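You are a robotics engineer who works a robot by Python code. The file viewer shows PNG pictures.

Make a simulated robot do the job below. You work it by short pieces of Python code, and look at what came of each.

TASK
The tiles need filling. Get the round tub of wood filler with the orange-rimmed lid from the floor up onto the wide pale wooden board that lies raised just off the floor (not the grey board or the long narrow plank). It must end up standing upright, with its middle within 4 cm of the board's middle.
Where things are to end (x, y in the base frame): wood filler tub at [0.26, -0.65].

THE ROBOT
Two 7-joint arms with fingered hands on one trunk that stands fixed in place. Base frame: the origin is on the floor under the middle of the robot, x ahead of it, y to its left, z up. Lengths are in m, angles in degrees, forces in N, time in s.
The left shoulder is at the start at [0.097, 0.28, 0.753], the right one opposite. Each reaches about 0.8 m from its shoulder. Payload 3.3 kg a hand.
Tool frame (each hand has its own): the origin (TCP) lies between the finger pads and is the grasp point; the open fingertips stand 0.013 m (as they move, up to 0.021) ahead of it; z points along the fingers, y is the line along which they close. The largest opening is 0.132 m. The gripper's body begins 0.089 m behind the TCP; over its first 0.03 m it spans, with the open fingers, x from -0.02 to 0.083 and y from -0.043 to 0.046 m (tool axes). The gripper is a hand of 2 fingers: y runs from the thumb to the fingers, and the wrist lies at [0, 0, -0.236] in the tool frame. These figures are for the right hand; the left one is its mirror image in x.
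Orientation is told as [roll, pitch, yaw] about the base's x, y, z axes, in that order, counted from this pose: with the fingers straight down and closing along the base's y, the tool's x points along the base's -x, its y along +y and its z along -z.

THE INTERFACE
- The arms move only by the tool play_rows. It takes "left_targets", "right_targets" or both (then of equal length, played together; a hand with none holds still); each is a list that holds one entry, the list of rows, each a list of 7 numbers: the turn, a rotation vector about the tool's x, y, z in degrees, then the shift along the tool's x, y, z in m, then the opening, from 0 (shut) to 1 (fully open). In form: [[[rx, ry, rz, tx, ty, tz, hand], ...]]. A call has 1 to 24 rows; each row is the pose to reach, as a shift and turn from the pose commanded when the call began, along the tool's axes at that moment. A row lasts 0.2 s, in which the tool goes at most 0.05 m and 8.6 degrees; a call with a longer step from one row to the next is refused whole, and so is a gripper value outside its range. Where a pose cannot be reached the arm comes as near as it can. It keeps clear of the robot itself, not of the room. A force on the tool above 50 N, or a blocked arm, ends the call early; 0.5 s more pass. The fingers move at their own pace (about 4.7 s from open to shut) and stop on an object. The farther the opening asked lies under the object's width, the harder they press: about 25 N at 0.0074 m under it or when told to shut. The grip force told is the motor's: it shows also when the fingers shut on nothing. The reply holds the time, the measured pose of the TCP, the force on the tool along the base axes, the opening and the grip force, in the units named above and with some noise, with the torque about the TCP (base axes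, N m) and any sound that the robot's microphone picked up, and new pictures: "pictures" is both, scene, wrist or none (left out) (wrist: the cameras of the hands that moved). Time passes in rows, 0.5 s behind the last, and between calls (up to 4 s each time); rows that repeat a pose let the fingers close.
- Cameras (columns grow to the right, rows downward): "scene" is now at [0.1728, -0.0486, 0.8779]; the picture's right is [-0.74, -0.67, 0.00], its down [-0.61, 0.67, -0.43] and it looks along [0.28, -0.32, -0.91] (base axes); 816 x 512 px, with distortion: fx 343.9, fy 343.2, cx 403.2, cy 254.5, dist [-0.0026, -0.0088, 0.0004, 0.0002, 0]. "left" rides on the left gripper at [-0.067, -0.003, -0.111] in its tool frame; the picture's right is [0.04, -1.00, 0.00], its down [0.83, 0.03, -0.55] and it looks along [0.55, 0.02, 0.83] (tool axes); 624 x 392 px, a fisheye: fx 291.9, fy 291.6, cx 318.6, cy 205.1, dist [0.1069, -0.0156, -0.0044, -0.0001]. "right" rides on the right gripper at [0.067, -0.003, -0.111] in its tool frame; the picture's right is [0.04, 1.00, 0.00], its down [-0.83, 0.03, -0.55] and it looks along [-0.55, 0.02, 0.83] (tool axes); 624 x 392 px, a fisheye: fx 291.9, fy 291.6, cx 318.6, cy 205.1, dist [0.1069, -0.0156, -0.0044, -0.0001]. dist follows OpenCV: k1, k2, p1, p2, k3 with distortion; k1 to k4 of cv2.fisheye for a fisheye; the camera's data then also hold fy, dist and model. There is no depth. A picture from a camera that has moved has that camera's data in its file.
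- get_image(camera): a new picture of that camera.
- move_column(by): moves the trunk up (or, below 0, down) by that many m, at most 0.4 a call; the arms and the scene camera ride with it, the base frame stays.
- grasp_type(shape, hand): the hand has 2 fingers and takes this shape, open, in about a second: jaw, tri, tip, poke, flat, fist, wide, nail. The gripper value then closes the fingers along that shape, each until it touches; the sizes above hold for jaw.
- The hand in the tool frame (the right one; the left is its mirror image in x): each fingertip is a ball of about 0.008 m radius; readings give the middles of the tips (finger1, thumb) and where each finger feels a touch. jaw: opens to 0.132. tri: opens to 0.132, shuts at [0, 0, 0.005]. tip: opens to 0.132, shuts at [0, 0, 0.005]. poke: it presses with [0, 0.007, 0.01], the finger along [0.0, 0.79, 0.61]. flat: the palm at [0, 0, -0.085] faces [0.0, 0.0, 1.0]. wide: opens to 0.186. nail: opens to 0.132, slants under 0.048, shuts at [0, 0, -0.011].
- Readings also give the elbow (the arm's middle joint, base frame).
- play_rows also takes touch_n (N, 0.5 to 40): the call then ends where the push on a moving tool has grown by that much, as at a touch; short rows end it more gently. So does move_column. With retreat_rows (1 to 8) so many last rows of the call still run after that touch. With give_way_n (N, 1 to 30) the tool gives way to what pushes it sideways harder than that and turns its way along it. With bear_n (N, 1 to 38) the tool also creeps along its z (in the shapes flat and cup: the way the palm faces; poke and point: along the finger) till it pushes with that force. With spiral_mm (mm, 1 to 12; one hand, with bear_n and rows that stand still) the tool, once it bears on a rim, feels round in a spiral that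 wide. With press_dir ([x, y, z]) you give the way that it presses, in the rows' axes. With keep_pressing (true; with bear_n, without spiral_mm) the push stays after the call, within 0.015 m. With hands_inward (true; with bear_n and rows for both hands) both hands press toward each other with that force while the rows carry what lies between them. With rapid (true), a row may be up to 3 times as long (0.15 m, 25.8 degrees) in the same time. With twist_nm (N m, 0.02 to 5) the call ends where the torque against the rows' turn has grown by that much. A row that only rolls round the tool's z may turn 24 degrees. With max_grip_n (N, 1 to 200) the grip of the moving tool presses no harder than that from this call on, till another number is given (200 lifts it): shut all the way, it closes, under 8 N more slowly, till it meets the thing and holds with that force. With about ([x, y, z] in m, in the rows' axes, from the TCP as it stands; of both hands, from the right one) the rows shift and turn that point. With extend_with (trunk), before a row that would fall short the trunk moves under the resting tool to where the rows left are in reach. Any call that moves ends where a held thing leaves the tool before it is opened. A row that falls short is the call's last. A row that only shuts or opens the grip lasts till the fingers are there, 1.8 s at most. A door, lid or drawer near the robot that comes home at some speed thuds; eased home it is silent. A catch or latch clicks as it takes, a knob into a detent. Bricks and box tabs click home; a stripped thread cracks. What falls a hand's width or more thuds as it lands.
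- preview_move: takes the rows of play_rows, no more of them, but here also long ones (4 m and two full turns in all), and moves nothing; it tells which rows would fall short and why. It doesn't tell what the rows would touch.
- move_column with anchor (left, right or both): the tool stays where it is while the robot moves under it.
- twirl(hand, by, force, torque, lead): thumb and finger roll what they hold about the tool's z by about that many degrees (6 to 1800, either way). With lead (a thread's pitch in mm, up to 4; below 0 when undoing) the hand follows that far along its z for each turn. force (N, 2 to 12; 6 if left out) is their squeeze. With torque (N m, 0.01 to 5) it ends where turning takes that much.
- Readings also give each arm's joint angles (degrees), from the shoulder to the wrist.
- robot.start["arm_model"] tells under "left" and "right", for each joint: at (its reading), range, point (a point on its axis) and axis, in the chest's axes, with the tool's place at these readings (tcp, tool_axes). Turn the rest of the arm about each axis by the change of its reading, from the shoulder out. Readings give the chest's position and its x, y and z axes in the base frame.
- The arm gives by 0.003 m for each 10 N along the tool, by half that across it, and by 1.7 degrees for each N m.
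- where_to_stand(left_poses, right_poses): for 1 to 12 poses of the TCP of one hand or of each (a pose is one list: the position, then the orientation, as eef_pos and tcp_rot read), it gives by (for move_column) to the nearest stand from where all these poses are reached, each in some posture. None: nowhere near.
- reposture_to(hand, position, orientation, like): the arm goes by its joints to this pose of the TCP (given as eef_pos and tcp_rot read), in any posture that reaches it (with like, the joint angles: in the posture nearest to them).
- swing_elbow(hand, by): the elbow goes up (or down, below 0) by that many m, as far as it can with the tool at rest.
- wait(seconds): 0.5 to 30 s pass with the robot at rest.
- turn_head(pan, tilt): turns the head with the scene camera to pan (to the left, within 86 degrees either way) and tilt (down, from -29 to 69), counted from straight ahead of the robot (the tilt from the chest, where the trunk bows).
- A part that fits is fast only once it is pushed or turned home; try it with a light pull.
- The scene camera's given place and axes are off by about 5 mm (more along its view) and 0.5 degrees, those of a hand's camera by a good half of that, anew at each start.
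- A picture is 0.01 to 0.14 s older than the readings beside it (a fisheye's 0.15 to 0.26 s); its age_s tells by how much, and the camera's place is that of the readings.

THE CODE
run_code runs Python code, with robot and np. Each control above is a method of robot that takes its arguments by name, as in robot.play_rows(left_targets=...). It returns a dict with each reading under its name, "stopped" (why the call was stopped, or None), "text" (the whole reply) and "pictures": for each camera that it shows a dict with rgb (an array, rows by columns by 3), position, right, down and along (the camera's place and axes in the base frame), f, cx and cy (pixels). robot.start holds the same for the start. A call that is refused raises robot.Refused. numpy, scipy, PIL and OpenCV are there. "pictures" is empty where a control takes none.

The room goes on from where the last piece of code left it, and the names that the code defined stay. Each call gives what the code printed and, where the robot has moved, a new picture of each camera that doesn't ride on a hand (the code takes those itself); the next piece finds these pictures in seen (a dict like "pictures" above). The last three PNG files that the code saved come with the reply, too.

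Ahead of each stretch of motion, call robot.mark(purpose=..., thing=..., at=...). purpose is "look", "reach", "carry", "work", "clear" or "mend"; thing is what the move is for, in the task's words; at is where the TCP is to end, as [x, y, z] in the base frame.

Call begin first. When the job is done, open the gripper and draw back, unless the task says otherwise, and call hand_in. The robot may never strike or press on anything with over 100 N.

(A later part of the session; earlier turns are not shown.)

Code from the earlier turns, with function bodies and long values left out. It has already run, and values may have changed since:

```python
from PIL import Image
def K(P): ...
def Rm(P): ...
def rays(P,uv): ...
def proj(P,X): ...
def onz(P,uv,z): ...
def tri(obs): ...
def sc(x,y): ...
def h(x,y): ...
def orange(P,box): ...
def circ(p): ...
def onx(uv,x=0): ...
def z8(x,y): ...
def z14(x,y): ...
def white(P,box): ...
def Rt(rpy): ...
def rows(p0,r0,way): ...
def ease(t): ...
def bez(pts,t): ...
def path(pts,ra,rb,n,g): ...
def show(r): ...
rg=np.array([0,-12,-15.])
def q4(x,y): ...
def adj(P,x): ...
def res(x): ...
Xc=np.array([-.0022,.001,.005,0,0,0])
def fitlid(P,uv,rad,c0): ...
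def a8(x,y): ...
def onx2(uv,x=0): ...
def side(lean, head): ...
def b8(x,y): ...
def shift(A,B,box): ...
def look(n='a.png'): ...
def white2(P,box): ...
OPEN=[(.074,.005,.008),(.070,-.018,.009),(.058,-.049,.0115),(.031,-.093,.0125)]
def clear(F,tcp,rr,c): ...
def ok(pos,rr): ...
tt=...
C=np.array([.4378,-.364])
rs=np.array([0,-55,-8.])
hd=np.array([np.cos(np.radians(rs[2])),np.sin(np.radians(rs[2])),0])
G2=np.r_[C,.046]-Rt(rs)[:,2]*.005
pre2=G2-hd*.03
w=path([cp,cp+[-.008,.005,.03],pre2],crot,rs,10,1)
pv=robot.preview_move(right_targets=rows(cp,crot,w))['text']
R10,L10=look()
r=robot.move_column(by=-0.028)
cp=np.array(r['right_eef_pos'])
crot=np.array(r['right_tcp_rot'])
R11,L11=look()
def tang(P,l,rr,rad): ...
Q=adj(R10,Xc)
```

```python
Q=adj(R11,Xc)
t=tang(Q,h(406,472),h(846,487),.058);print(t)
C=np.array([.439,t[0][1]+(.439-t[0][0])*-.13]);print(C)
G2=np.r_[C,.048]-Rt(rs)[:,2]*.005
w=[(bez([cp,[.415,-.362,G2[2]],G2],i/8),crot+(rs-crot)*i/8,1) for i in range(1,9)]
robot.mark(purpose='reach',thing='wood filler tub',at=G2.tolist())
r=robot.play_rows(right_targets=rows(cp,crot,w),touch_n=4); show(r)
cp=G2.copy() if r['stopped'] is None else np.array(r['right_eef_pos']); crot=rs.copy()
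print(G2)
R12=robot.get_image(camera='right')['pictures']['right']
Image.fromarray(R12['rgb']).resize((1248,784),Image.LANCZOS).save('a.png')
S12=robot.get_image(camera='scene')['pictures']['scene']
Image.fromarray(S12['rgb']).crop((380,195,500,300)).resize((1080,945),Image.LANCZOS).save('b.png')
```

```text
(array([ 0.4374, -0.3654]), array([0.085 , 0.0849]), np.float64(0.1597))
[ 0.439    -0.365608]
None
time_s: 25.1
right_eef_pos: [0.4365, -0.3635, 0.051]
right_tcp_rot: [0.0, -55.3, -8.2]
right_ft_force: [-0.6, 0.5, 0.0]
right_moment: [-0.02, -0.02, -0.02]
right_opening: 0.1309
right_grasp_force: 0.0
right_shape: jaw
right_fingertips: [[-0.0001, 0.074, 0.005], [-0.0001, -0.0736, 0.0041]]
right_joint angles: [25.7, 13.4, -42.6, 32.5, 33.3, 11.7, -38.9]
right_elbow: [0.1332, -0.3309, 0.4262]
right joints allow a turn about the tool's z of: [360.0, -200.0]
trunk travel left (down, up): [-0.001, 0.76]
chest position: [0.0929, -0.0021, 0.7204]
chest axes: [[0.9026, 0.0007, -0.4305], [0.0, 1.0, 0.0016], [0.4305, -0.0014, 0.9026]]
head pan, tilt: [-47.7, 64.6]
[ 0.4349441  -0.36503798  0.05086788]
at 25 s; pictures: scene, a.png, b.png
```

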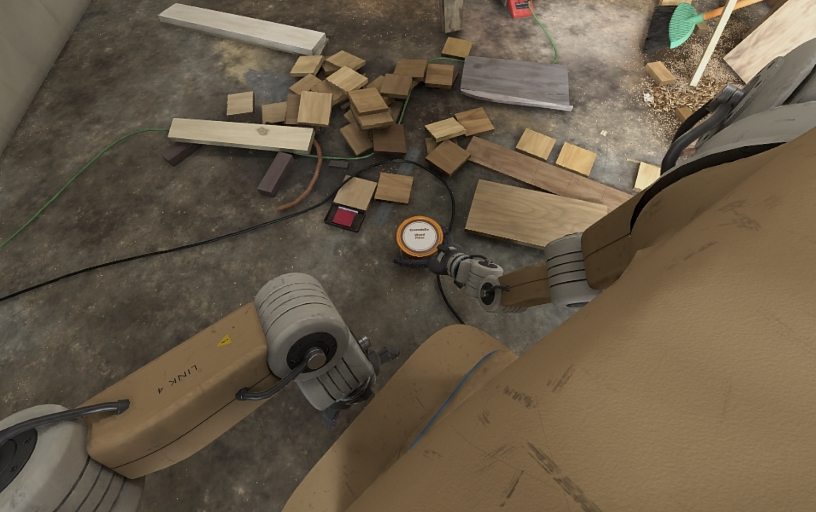

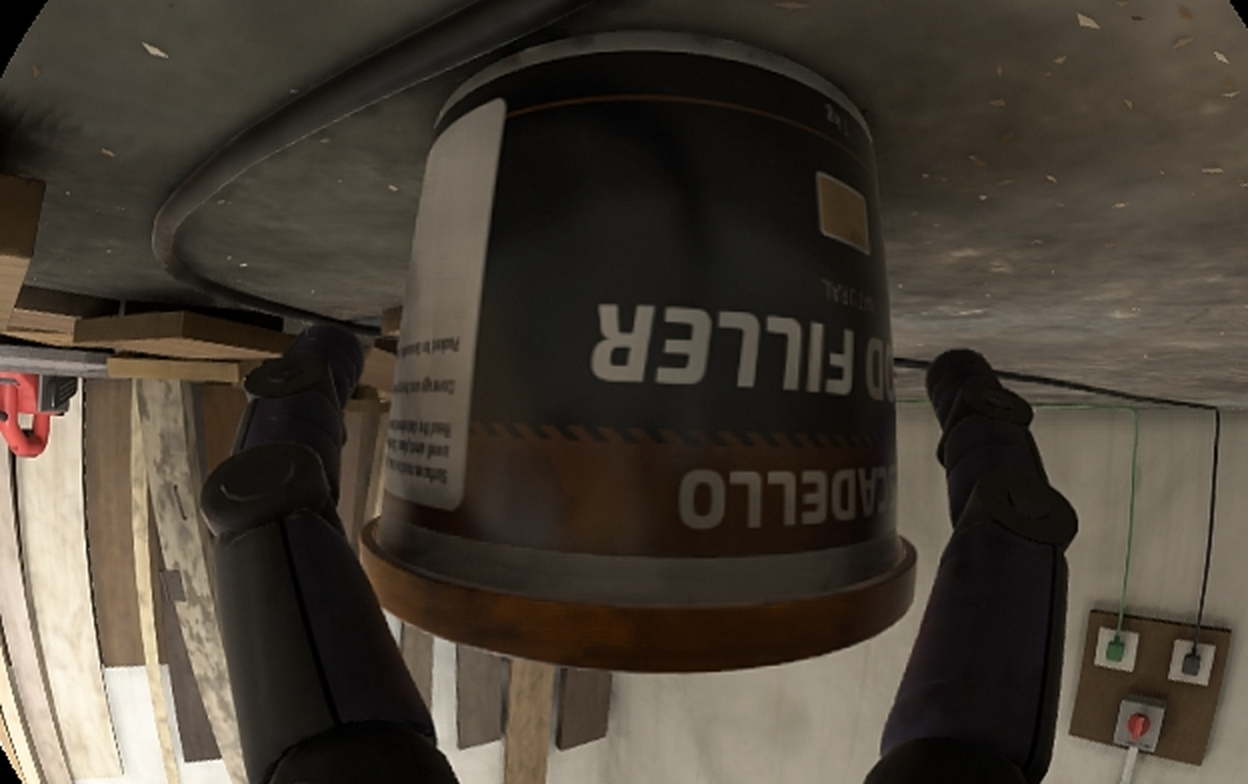

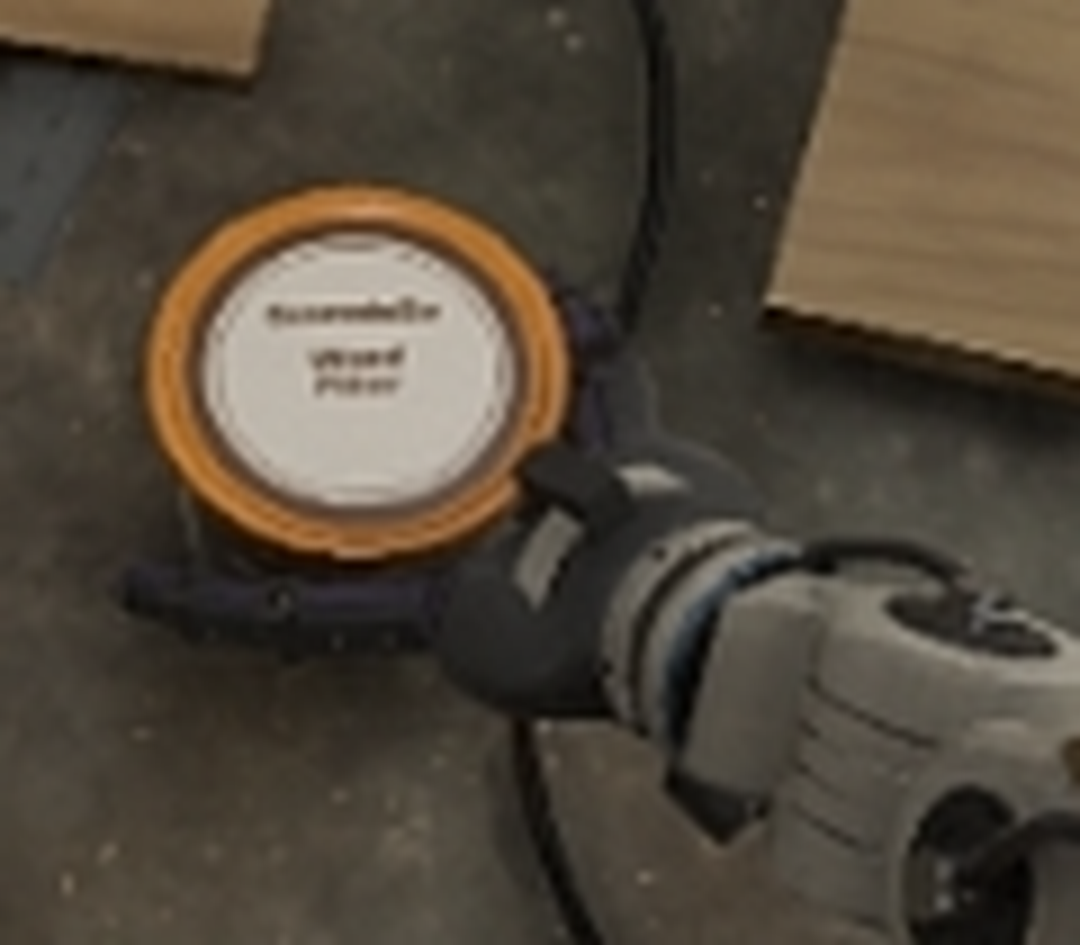

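```python
print(tang(adj(R12,Xc),h(361,537),h(917,556),.058), np.array(r['right_eef_pos'])+Rt(rs)[:,2]*.005)
r=robot.play_rows(right_targets=[[[0,0,0,0,0,0,0]]]); show(r)
R13=robot.get_image(camera='right')['pictures']['right']
Image.fromarray(R13['rgb']).resize((1248,784),Image.LANCZOS).save('a.png')
```

```text
(array([ 0.4395, -0.365 ]), array([0.0832, 0.0834]), np.float64(0.1282)) [ 0.4405559  -0.36407002  0.04813212]
None
time_s: 27.3
right_eef_pos: [0.4365, -0.364, 0.0506]
right_tcp_rot: [0.1, -55.3, -8.3]
right_ft_force: [0.0, -0.2, 0.0]
right_mean force: [0.06, 0.15, -0.05]
right_moment: [0.03, -0.01, -0.02]
right_opening: 0.0934
right_grasp_force: 25.1
right_shape: jaw
right_fingertips: [[-0.0003, 0.0547, 0.0048], [-0.0002, -0.0568, 0.0045]]
right_touch: [[-0.0003, 0.0498, 0.0057], [-0.0004, -0.0522, 0.003]]
right_joint angles: [25.8, 13.3, -42.5, 32.2, 33.2, 11.8, -38.9]
right_elbow: [0.1303, -0.328, 0.4264]
right joints allow a turn about the tool's z of: [360.0, -200.0]
trunk travel left (down, up): [-0.001, 0.76]
chest position: [0.093, -0.0022, 0.7204]
chest axes: [[0.9025, 0.0007, -0.4306], [0.0, 1.0, 0.0016], [0.4306, -0.0015, 0.9025]]
head pan, tilt: [-47.7, 64.6]
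at 27 s; pictures: scene, a.png
```

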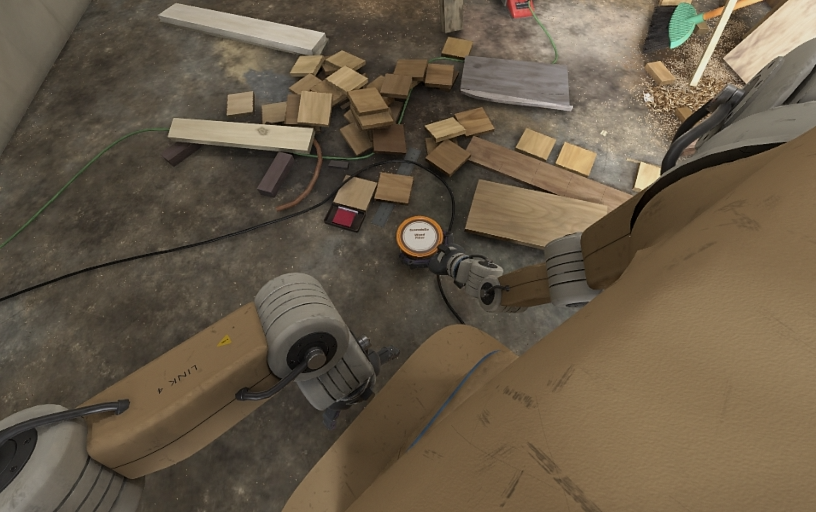

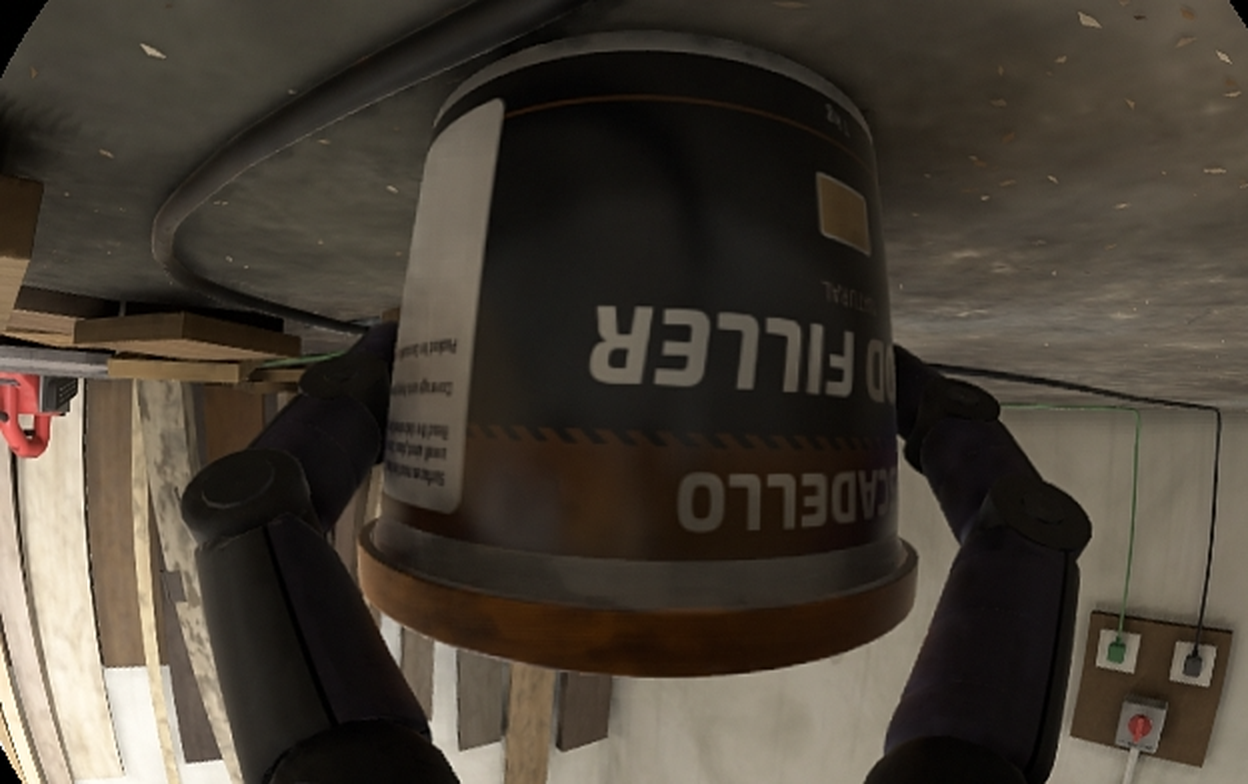

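```python
rp=np.array([0,-55,-58.])
D=np.array([.258,-.651,.048+.033])-Rt(rp)[:,2]*.005
robot.mark(purpose='carry',thing='wood filler tub',at=D.tolist())
up=cp+np.array([0,-.006,.062])
w=path([cp,cp+[0,0,.04],up],rs,rs,8,0)
r=robot.play_rows(right_targets=rows(cp,crot,w)); show(r)
cp=up.copy()
R14=robot.get_image(camera='right')['pictures']['right']
Image.fromarray(R14['rgb']).resize((1248,784),Image.LANCZOS).save('a.png')
over=D+[0,0,.022]
w=path([cp,[.43,-.47,.14],[.35,-.61,.135],over],rs,rp,15,0)
print(robot.preview_move(right_targets=rows(cp,crot,w+[(D-[0,0,.015],rp,0)]))['text'])
```

```text
None
time_s: 29.2
right_eef_pos: [0.4355, -0.3704, 0.1126]
right_tcp_rot: [0.0, -55.2, -8.2]
right_ft_force: [0.3, -0.2, -10.4]
right_moment: [0.02, 0.03, 0.01]
right_opening: 0.0932
right_grasp_force: 24.5
right_shape: jaw
right_fingertips: [[-0.0003, 0.0547, 0.0048], [-0.0002, -0.0568, 0.0045]]
right_touch: [[0.0002, 0.0499, 0.0045], [0.0008, -0.0516, 0.0029]]
right_joint angles: [15.3, 28.9, -45.0, 69.8, 35.1, -8.8, -44.0]
right_elbow: [0.0835, -0.4005, 0.4484]
right joints allow a turn about the tool's z of: [220.0, -190.0]
trunk travel left (down, up): [-0.001, 0.76]
chest position: [0.092, -0.0017, 0.7195]
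chest axes: [[0.9023, 0.0011, -0.4311], [0.0, 1.0, 0.0025], [0.4311, -0.0022, 0.9023]]
head pan, tilt: [-47.7, 64.6]
every row is in reach
right fingertips at the last pose, as now bent (base frame): [[0.305, -0.62, 0.066], [0.209, -0.679, 0.066]]
at 29 s; pictures: scene, a.png
```

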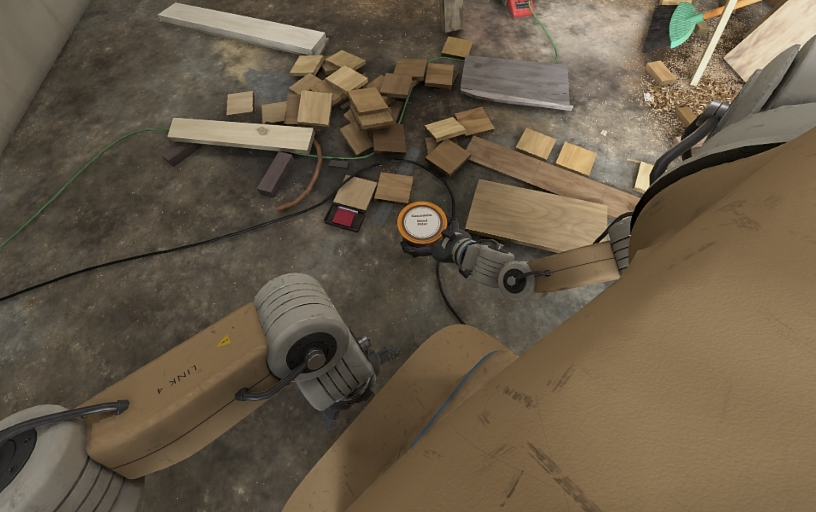

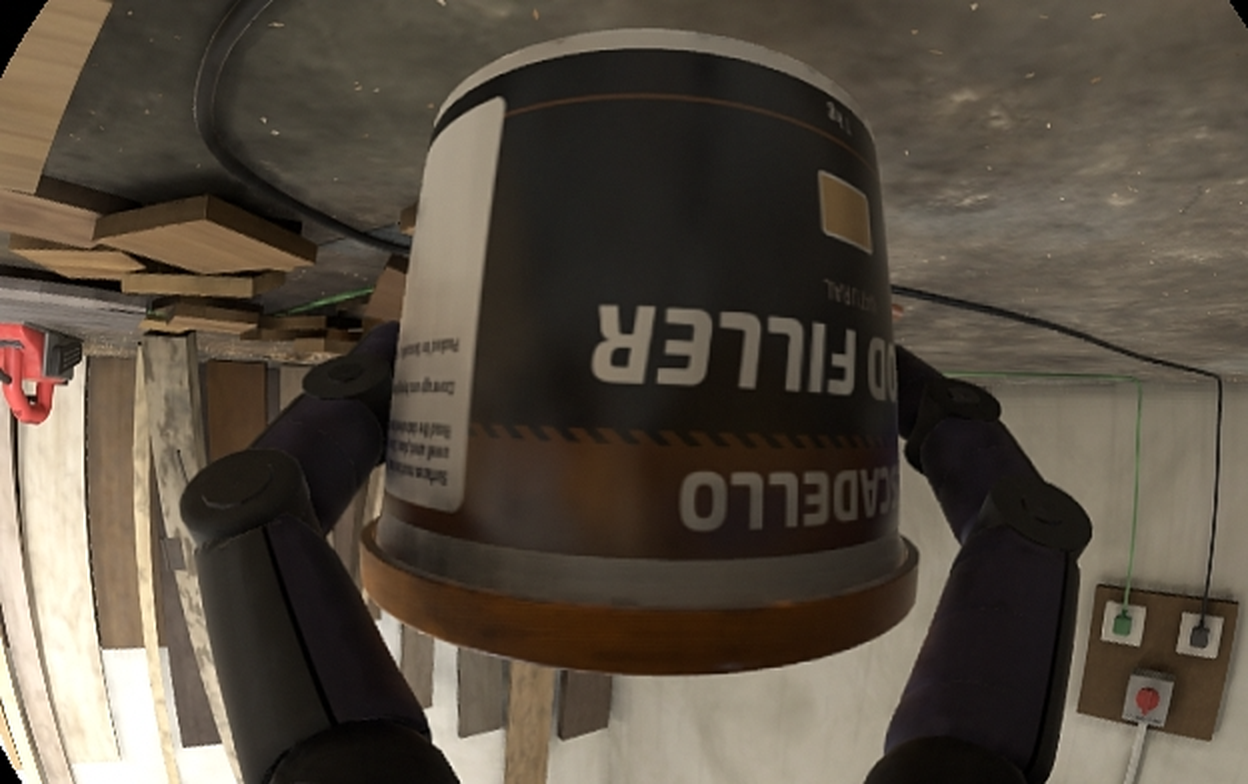

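```python
robot.mark(purpose='carry',thing='wood filler tub',at=D.tolist())
over=D+[0,0,.022]
w=path([cp,[.41,-.47,.14],[.33,-.60,.135],over],rs,rp,15,0)
r=robot.play_rows(right_targets=rows(cp,crot,w)); show(r)
cp,crot=over.copy(),rp.copy()
R15=robot.get_image(camera='right')['pictures']['right']
Image.fromarray(R15['rgb']).resize((1248,784),Image.LANCZOS).save('a.png')
S15=robot.get_image(camera='scene')['pictures']['scene']
Image.fromarray(S15['rgb']).crop((440,140,660,290)).resize((1100,750),Image.LANCZOS).save('b.png')
print(over)
```

```text
None
time_s: 33.2
right_eef_pos: [0.2553, -0.6463, 0.1068]
right_tcp_rot: [0.1, -55.3, -58.4]
right_ft_force: [-0.4, 0.3, -10.2]
right_moment: [0.03, -0.03, -0.02]
right_opening: 0.0931
right_grasp_force: 24.7
right_shape: jaw
right_fingertips: [[-0.0003, 0.0547, 0.0048], [-0.0002, -0.0568, 0.0045]]
right_touch: [[-0.0003, 0.0502, 0.0041], [0.0, -0.052, 0.0026]]
right_joint angles: [2.8, 30.1, -21.4, 54.7, 40.8, -17.3, -13.2]
right_elbow: [0.0353, -0.4192, 0.4654]
right joints allow a turn about the tool's z of: [330.0, -270.0]
trunk travel left (down, up): [-0.001, 0.76]
chest position: [0.0911, -0.0023, 0.7193]
chest axes: [[0.9027, 0.0015, -0.4302], [0.0, 1.0, 0.0034], [0.4302, -0.0031, 0.9027]]
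head pan, tilt: [-47.7, 64.6]
[ 0.25582958 -0.6475266   0.10586788]
at 33 s; pictures: scene, a.png, b.png
```

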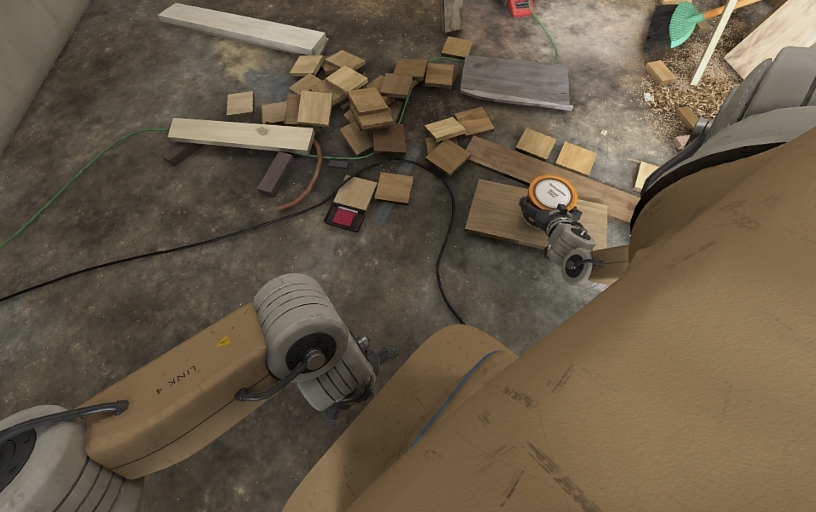

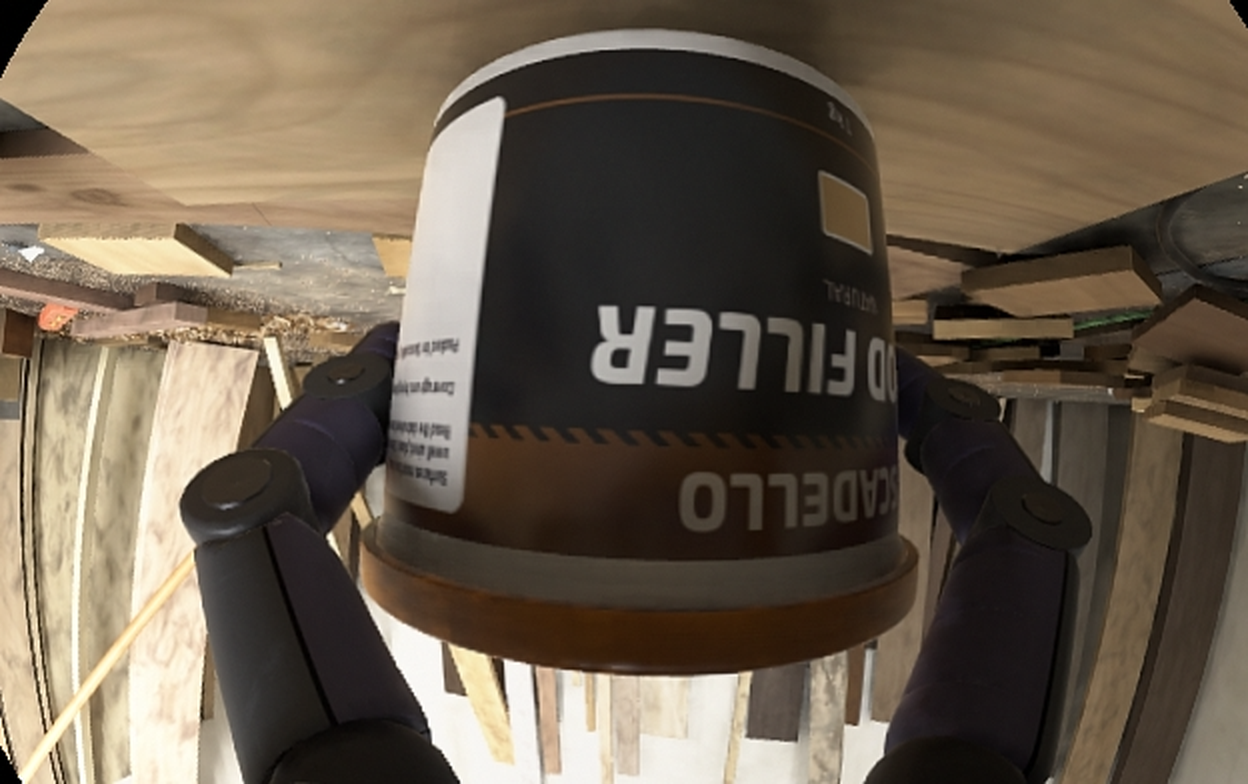

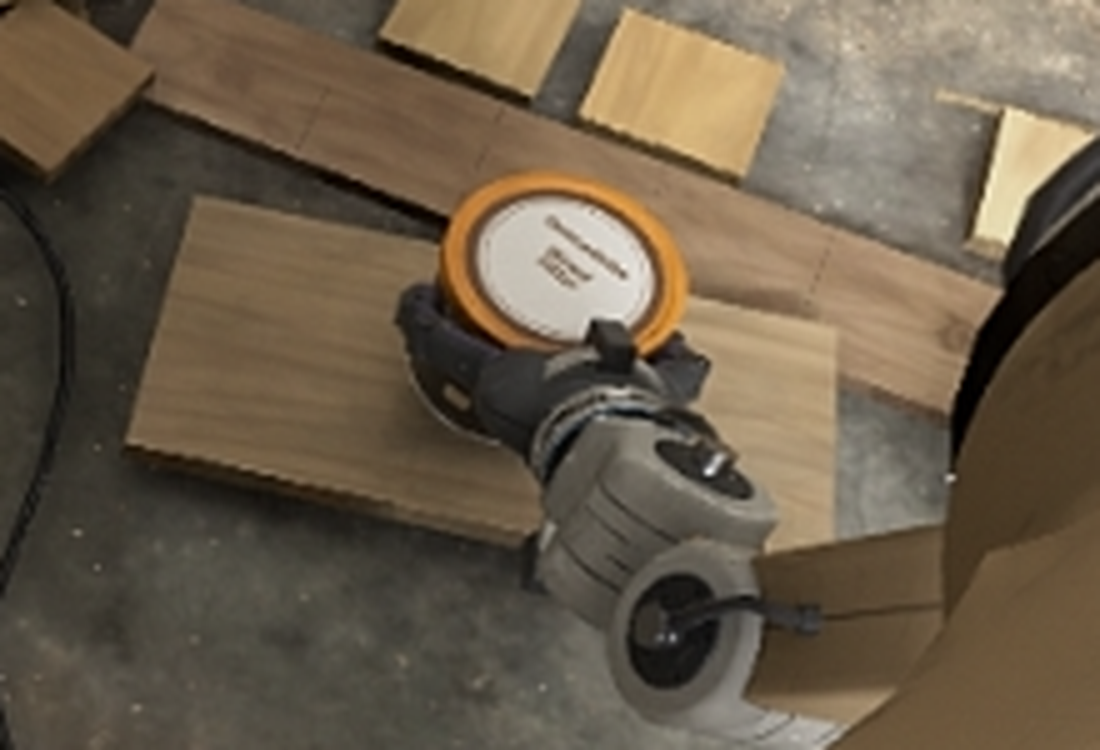

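```python
robot.mark(purpose='carry',thing='wood filler tub',at=D.tolist())
w=[(cp-[0,0,.003*i],rp,0) for i in range(1,13)]
r=robot.play_rows(right_targets=rows(cp,crot,w),touch_n=8); show(r)
cp=np.array(r['right_eef_pos'])
R16=robot.get_image(camera='right')['pictures']['right']
Image.fromarray(R16['rgb']).resize((1248,784),Image.LANCZOS).save('a.png')
```

```text
stopped in row 10 (right hand): the force on the tool changed by as much as was asked; the commanded pose now lies on the row's line, as far along as the tool got
time_s: 35.8
right_eef_pos: [0.256, -0.6443, 0.0826]
right_tcp_rot: [0.2, -55.2, -58.4]
right_ft_force: [-0.3, 0.8, -7.4]
right_moment: [0.0, -0.01, -0.03]
right_opening: 0.0929
right_grasp_force: 25.3
right_shape: jaw
right_fingertips: [[-0.0003, 0.0547, 0.0048], [-0.0002, -0.0568, 0.0045]]
right_touch: [[-0.0002, 0.0504, 0.0052], [0.0001, -0.0523, 0.0031]]
right_joint angles: [9.5, 26.0, -21.9, 40.8, 39.2, -10.0, -10.9]
right_elbow: [0.0623, -0.3972, 0.4498]
right joints allow a turn about the tool's z of: [330.0, -280.0]
trunk travel left (down, up): [-0.002, 0.759]
chest position: [0.091, -0.002, 0.7193]
chest axes: [[0.9027, 0.0013, -0.4302], [0.0, 1.0, 0.0029], [0.4302, -0.0027, 0.9027]]
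head pan, tilt: [-47.7, 64.6]
stopped in row 10 (right hand): the force on the tool changed by as much as was asked; the commanded pose now lies on the row's line, as far along as the tool got
at 36 s; pictures: scene, a.png
```

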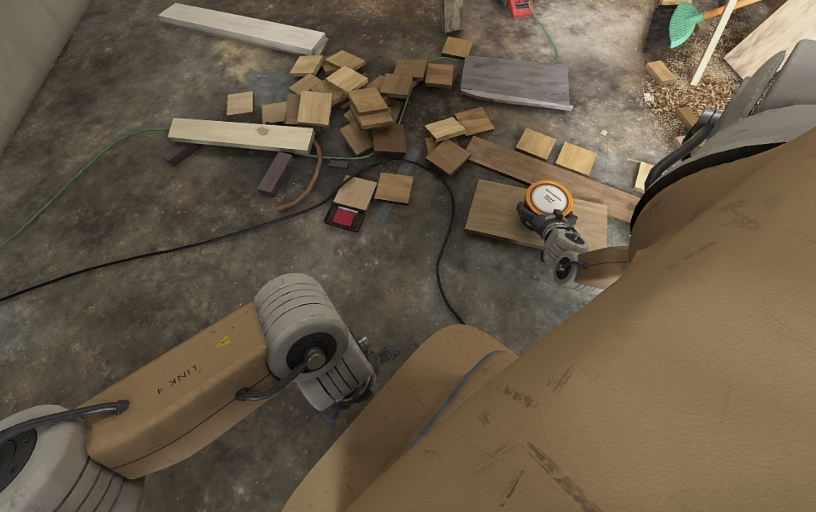

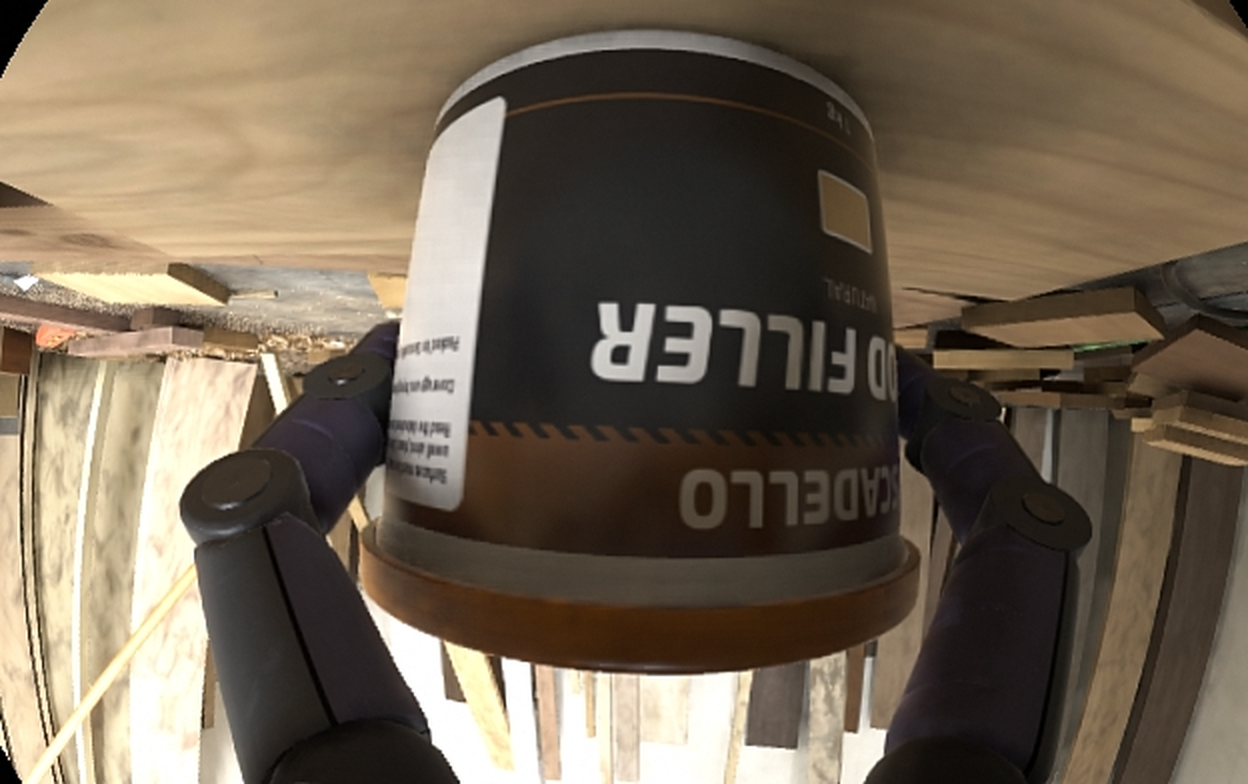

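```python
hd=np.array([np.cos(np.radians(rp[2])),np.sin(np.radians(rp[2])),0])
lo=cp-[0,0,.0015]
end=lo-hd*.10+[0,0,.13]
robot.mark(purpose='clear',thing='wood filler tub',at=end.tolist())
r=robot.play_rows(right_targets=rows(cp,crot,[(lo,rp,0),(lo,rp,1)])); show(r)
cp=lo.copy()
C2=(cp+Rt(rp)[:,2]*.004)[:2]
re=np.array([0,-42,-58.])
w=path([cp,cp-hd*.085+[0,0,.005],end],rp,re,10,1)
print([round(clear(OPEN,p,q,C2)*1000,1).item() for p,q,_ in w])
pv=robot.preview_move(right_targets=rows(cp,crot,w))['text'];print(pv)
assert r['stopped'] is None and r['right_opening']>.125 and pv.startswith('every')
r=robot.play_rows(right_targets=rows(cp,crot,w)); show(r)
cp,crot=end.copy(),re.copy()
R17=robot.get_image(camera='right')['pictures']['right']
Image.fromarray(R17['rgb']).resize((1248,784),Image.LANCZOS).save('a.png')
S17=robot.get_image(camera='scene')['pictures']['scene']
Image.fromarray(S17['rgb']).crop((440,140,660,290)).resize((1100,750),Image.LANCZOS).save('b.png')
```

```text
None
time_s: 37.0
right_eef_pos: [0.256, -0.6463, 0.0815]
right_tcp_rot: [0.1, -55.3, -58.4]
right_ft_force: [0.2, 0.0, 0.2]
right_moment: [-0.02, 0.01, -0.01]
right_opening: 0.1305
right_grasp_force: 0.0
right_shape: jaw
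right_fingertips: [[-0.0002, 0.0744, 0.0053], [0.0005, -0.0754, 0.0034]]
right_joint angles: [10.5, 25.5, -21.8, 38.6, 39.0, -8.9, -10.6]
right_elbow: [0.0663, -0.3951, 0.4481]
right joints allow a turn about the tool's z of: [330.0, -280.0]
trunk travel left (down, up): [-0.002, 0.759]
chest position: [0.0935, -0.0021, 0.7197]
chest axes: [[0.9029, 0.0009, -0.4299], [0.0, 1.0, 0.0022], [0.4299, -0.002, 0.9029]]
head pan, tilt: [-47.7, 64.6]
[4.7, 8.7, 14.9, 26.7, 45.9, 68.7, 90.4, 108.2, 119.7, 123.7]
every row is in reach
right fingertips at the last pose, as now bent (base frame): [[0.267, -0.524, 0.208], [0.14, -0.602, 0.208]]
None
time_s: 40.0
right_eef_pos: [0.2024, -0.5605, 0.2107]
right_tcp_rot: [0.2, -42.0, -58.3]
right_ft_force: [-0.7, 0.4, -0.5]
right_moment: [-0.02, 0.01, -0.02]
right_opening: 0.1302
right_grasp_force: 0.0
right_shape: jaw
right_fingertips: [[-0.0002, 0.0744, 0.0053], [0.0005, -0.0754, 0.0034]]
right_joint angles: [-30.1, 44.5, -15.2, 111.6, 47.7, -45.7, -22.1]
right_elbow: [-0.052, -0.4768, 0.5651]
right joints allow a turn about the tool's z of: [230.0, -170.0]
trunk travel left (down, up): [-0.002, 0.759]
chest position: [0.0931, -0.0022, 0.7199]
chest axes: [[0.9032, 0.001, -0.4293], [0.0, 1.0, 0.0023], [0.4293, -0.0021, 0.9031]]
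head pan, tilt: [-47.7, 64.6]
at 40 s; pictures: scene, a.png, b.png
```

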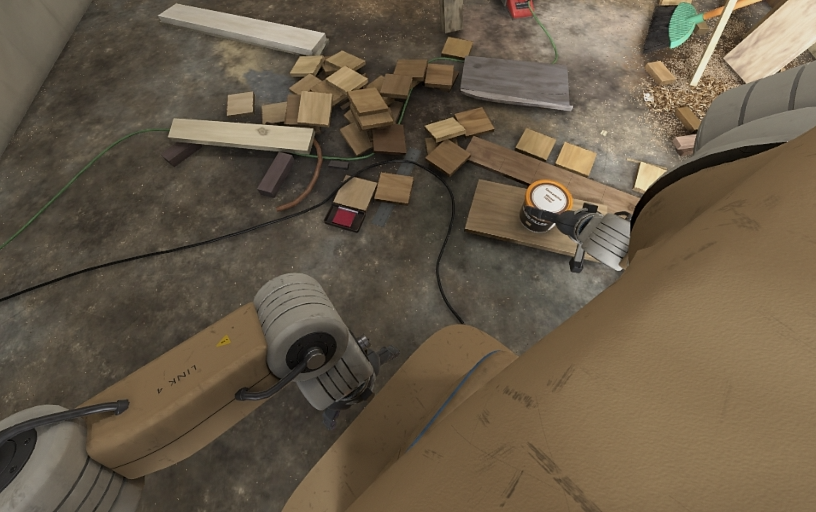

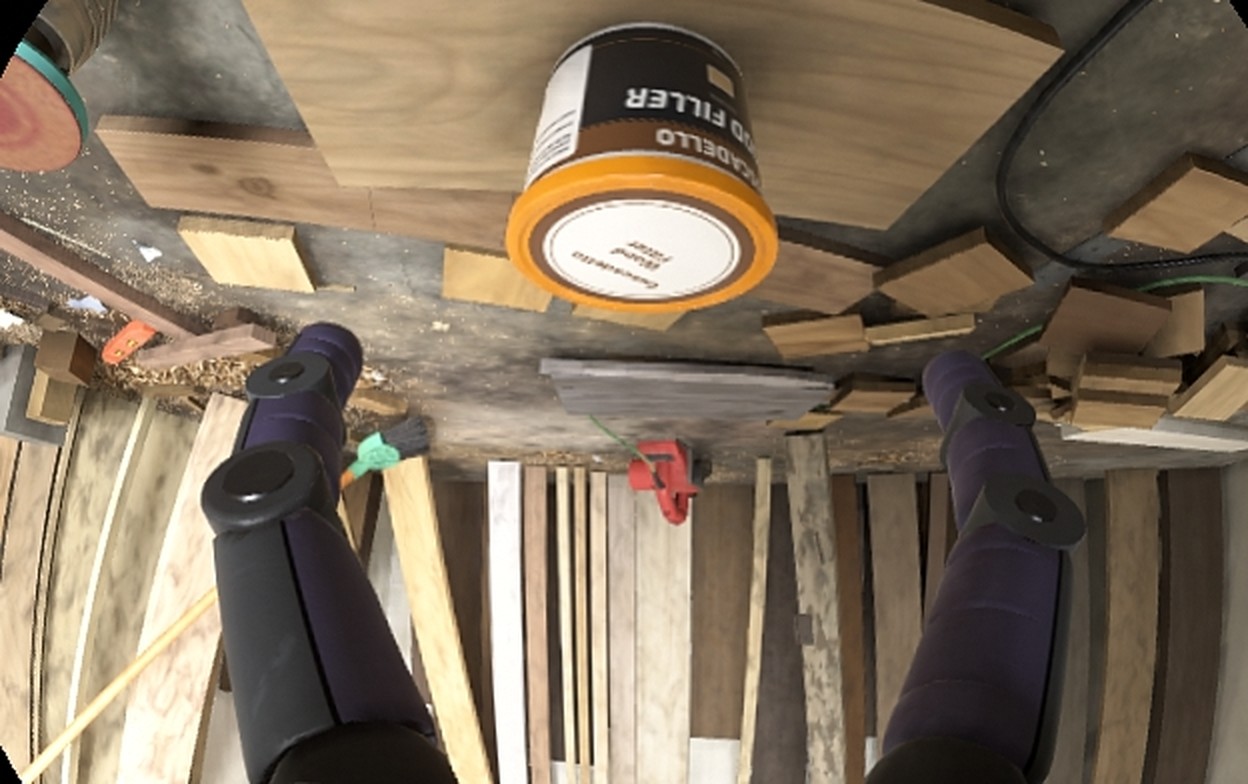

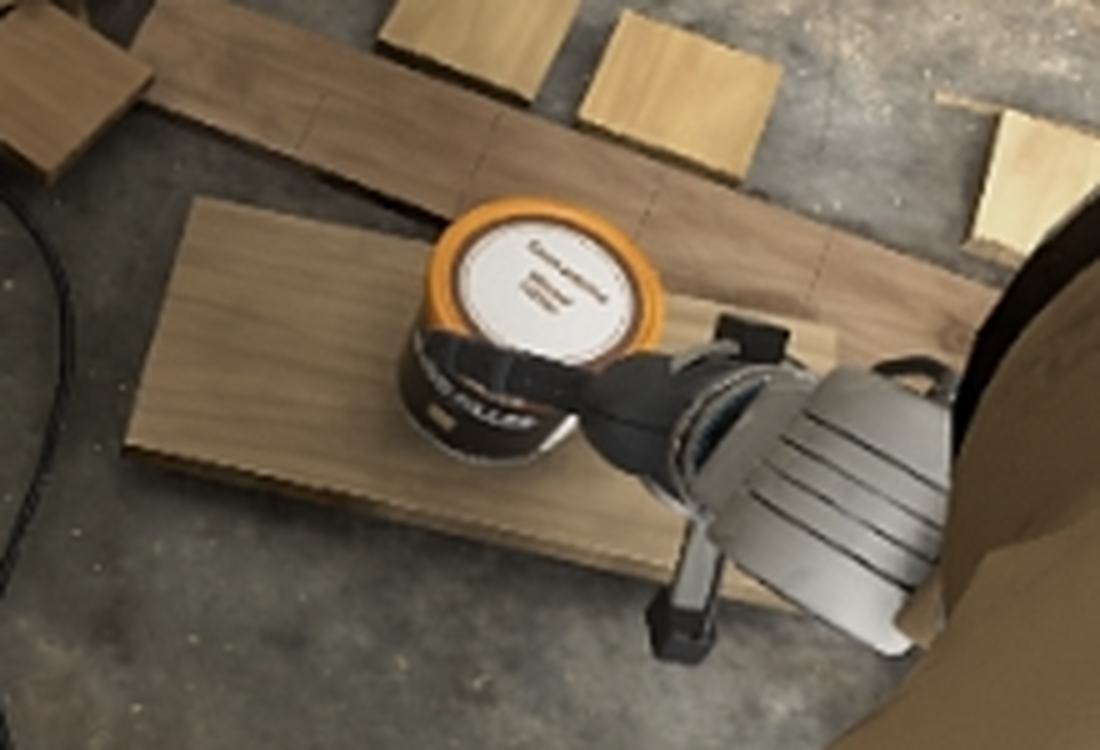

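```python
Q=adj(R17,Xc)
lid=fitlid(Q,white2(R17,(262,92,380,153)),.0417,[.258,-.65,.122]);print(lid)
c=onz(Q,[h(1065,49),h(340,185)],.032);print(c,c.mean(0),np.linalg.norm(c.mean(0)[:2]-lid[0][:2]))
```

```text
(array([ 0.2552, -0.6456,  0.1232]), array([-0.3,  0.2]), np.float64(0.00015))
[[ 0.37966288 -0.48879149  0.032     ]
 [ 0.1326352  -0.80681916  0.032     ]] [ 0.25614904 -0.64780533  0.032     ] 0.0024008626103548757
at 40 s; pictures: none, as the robot has not moved
```

Request:
hand_in()

```text
Handed in.
```

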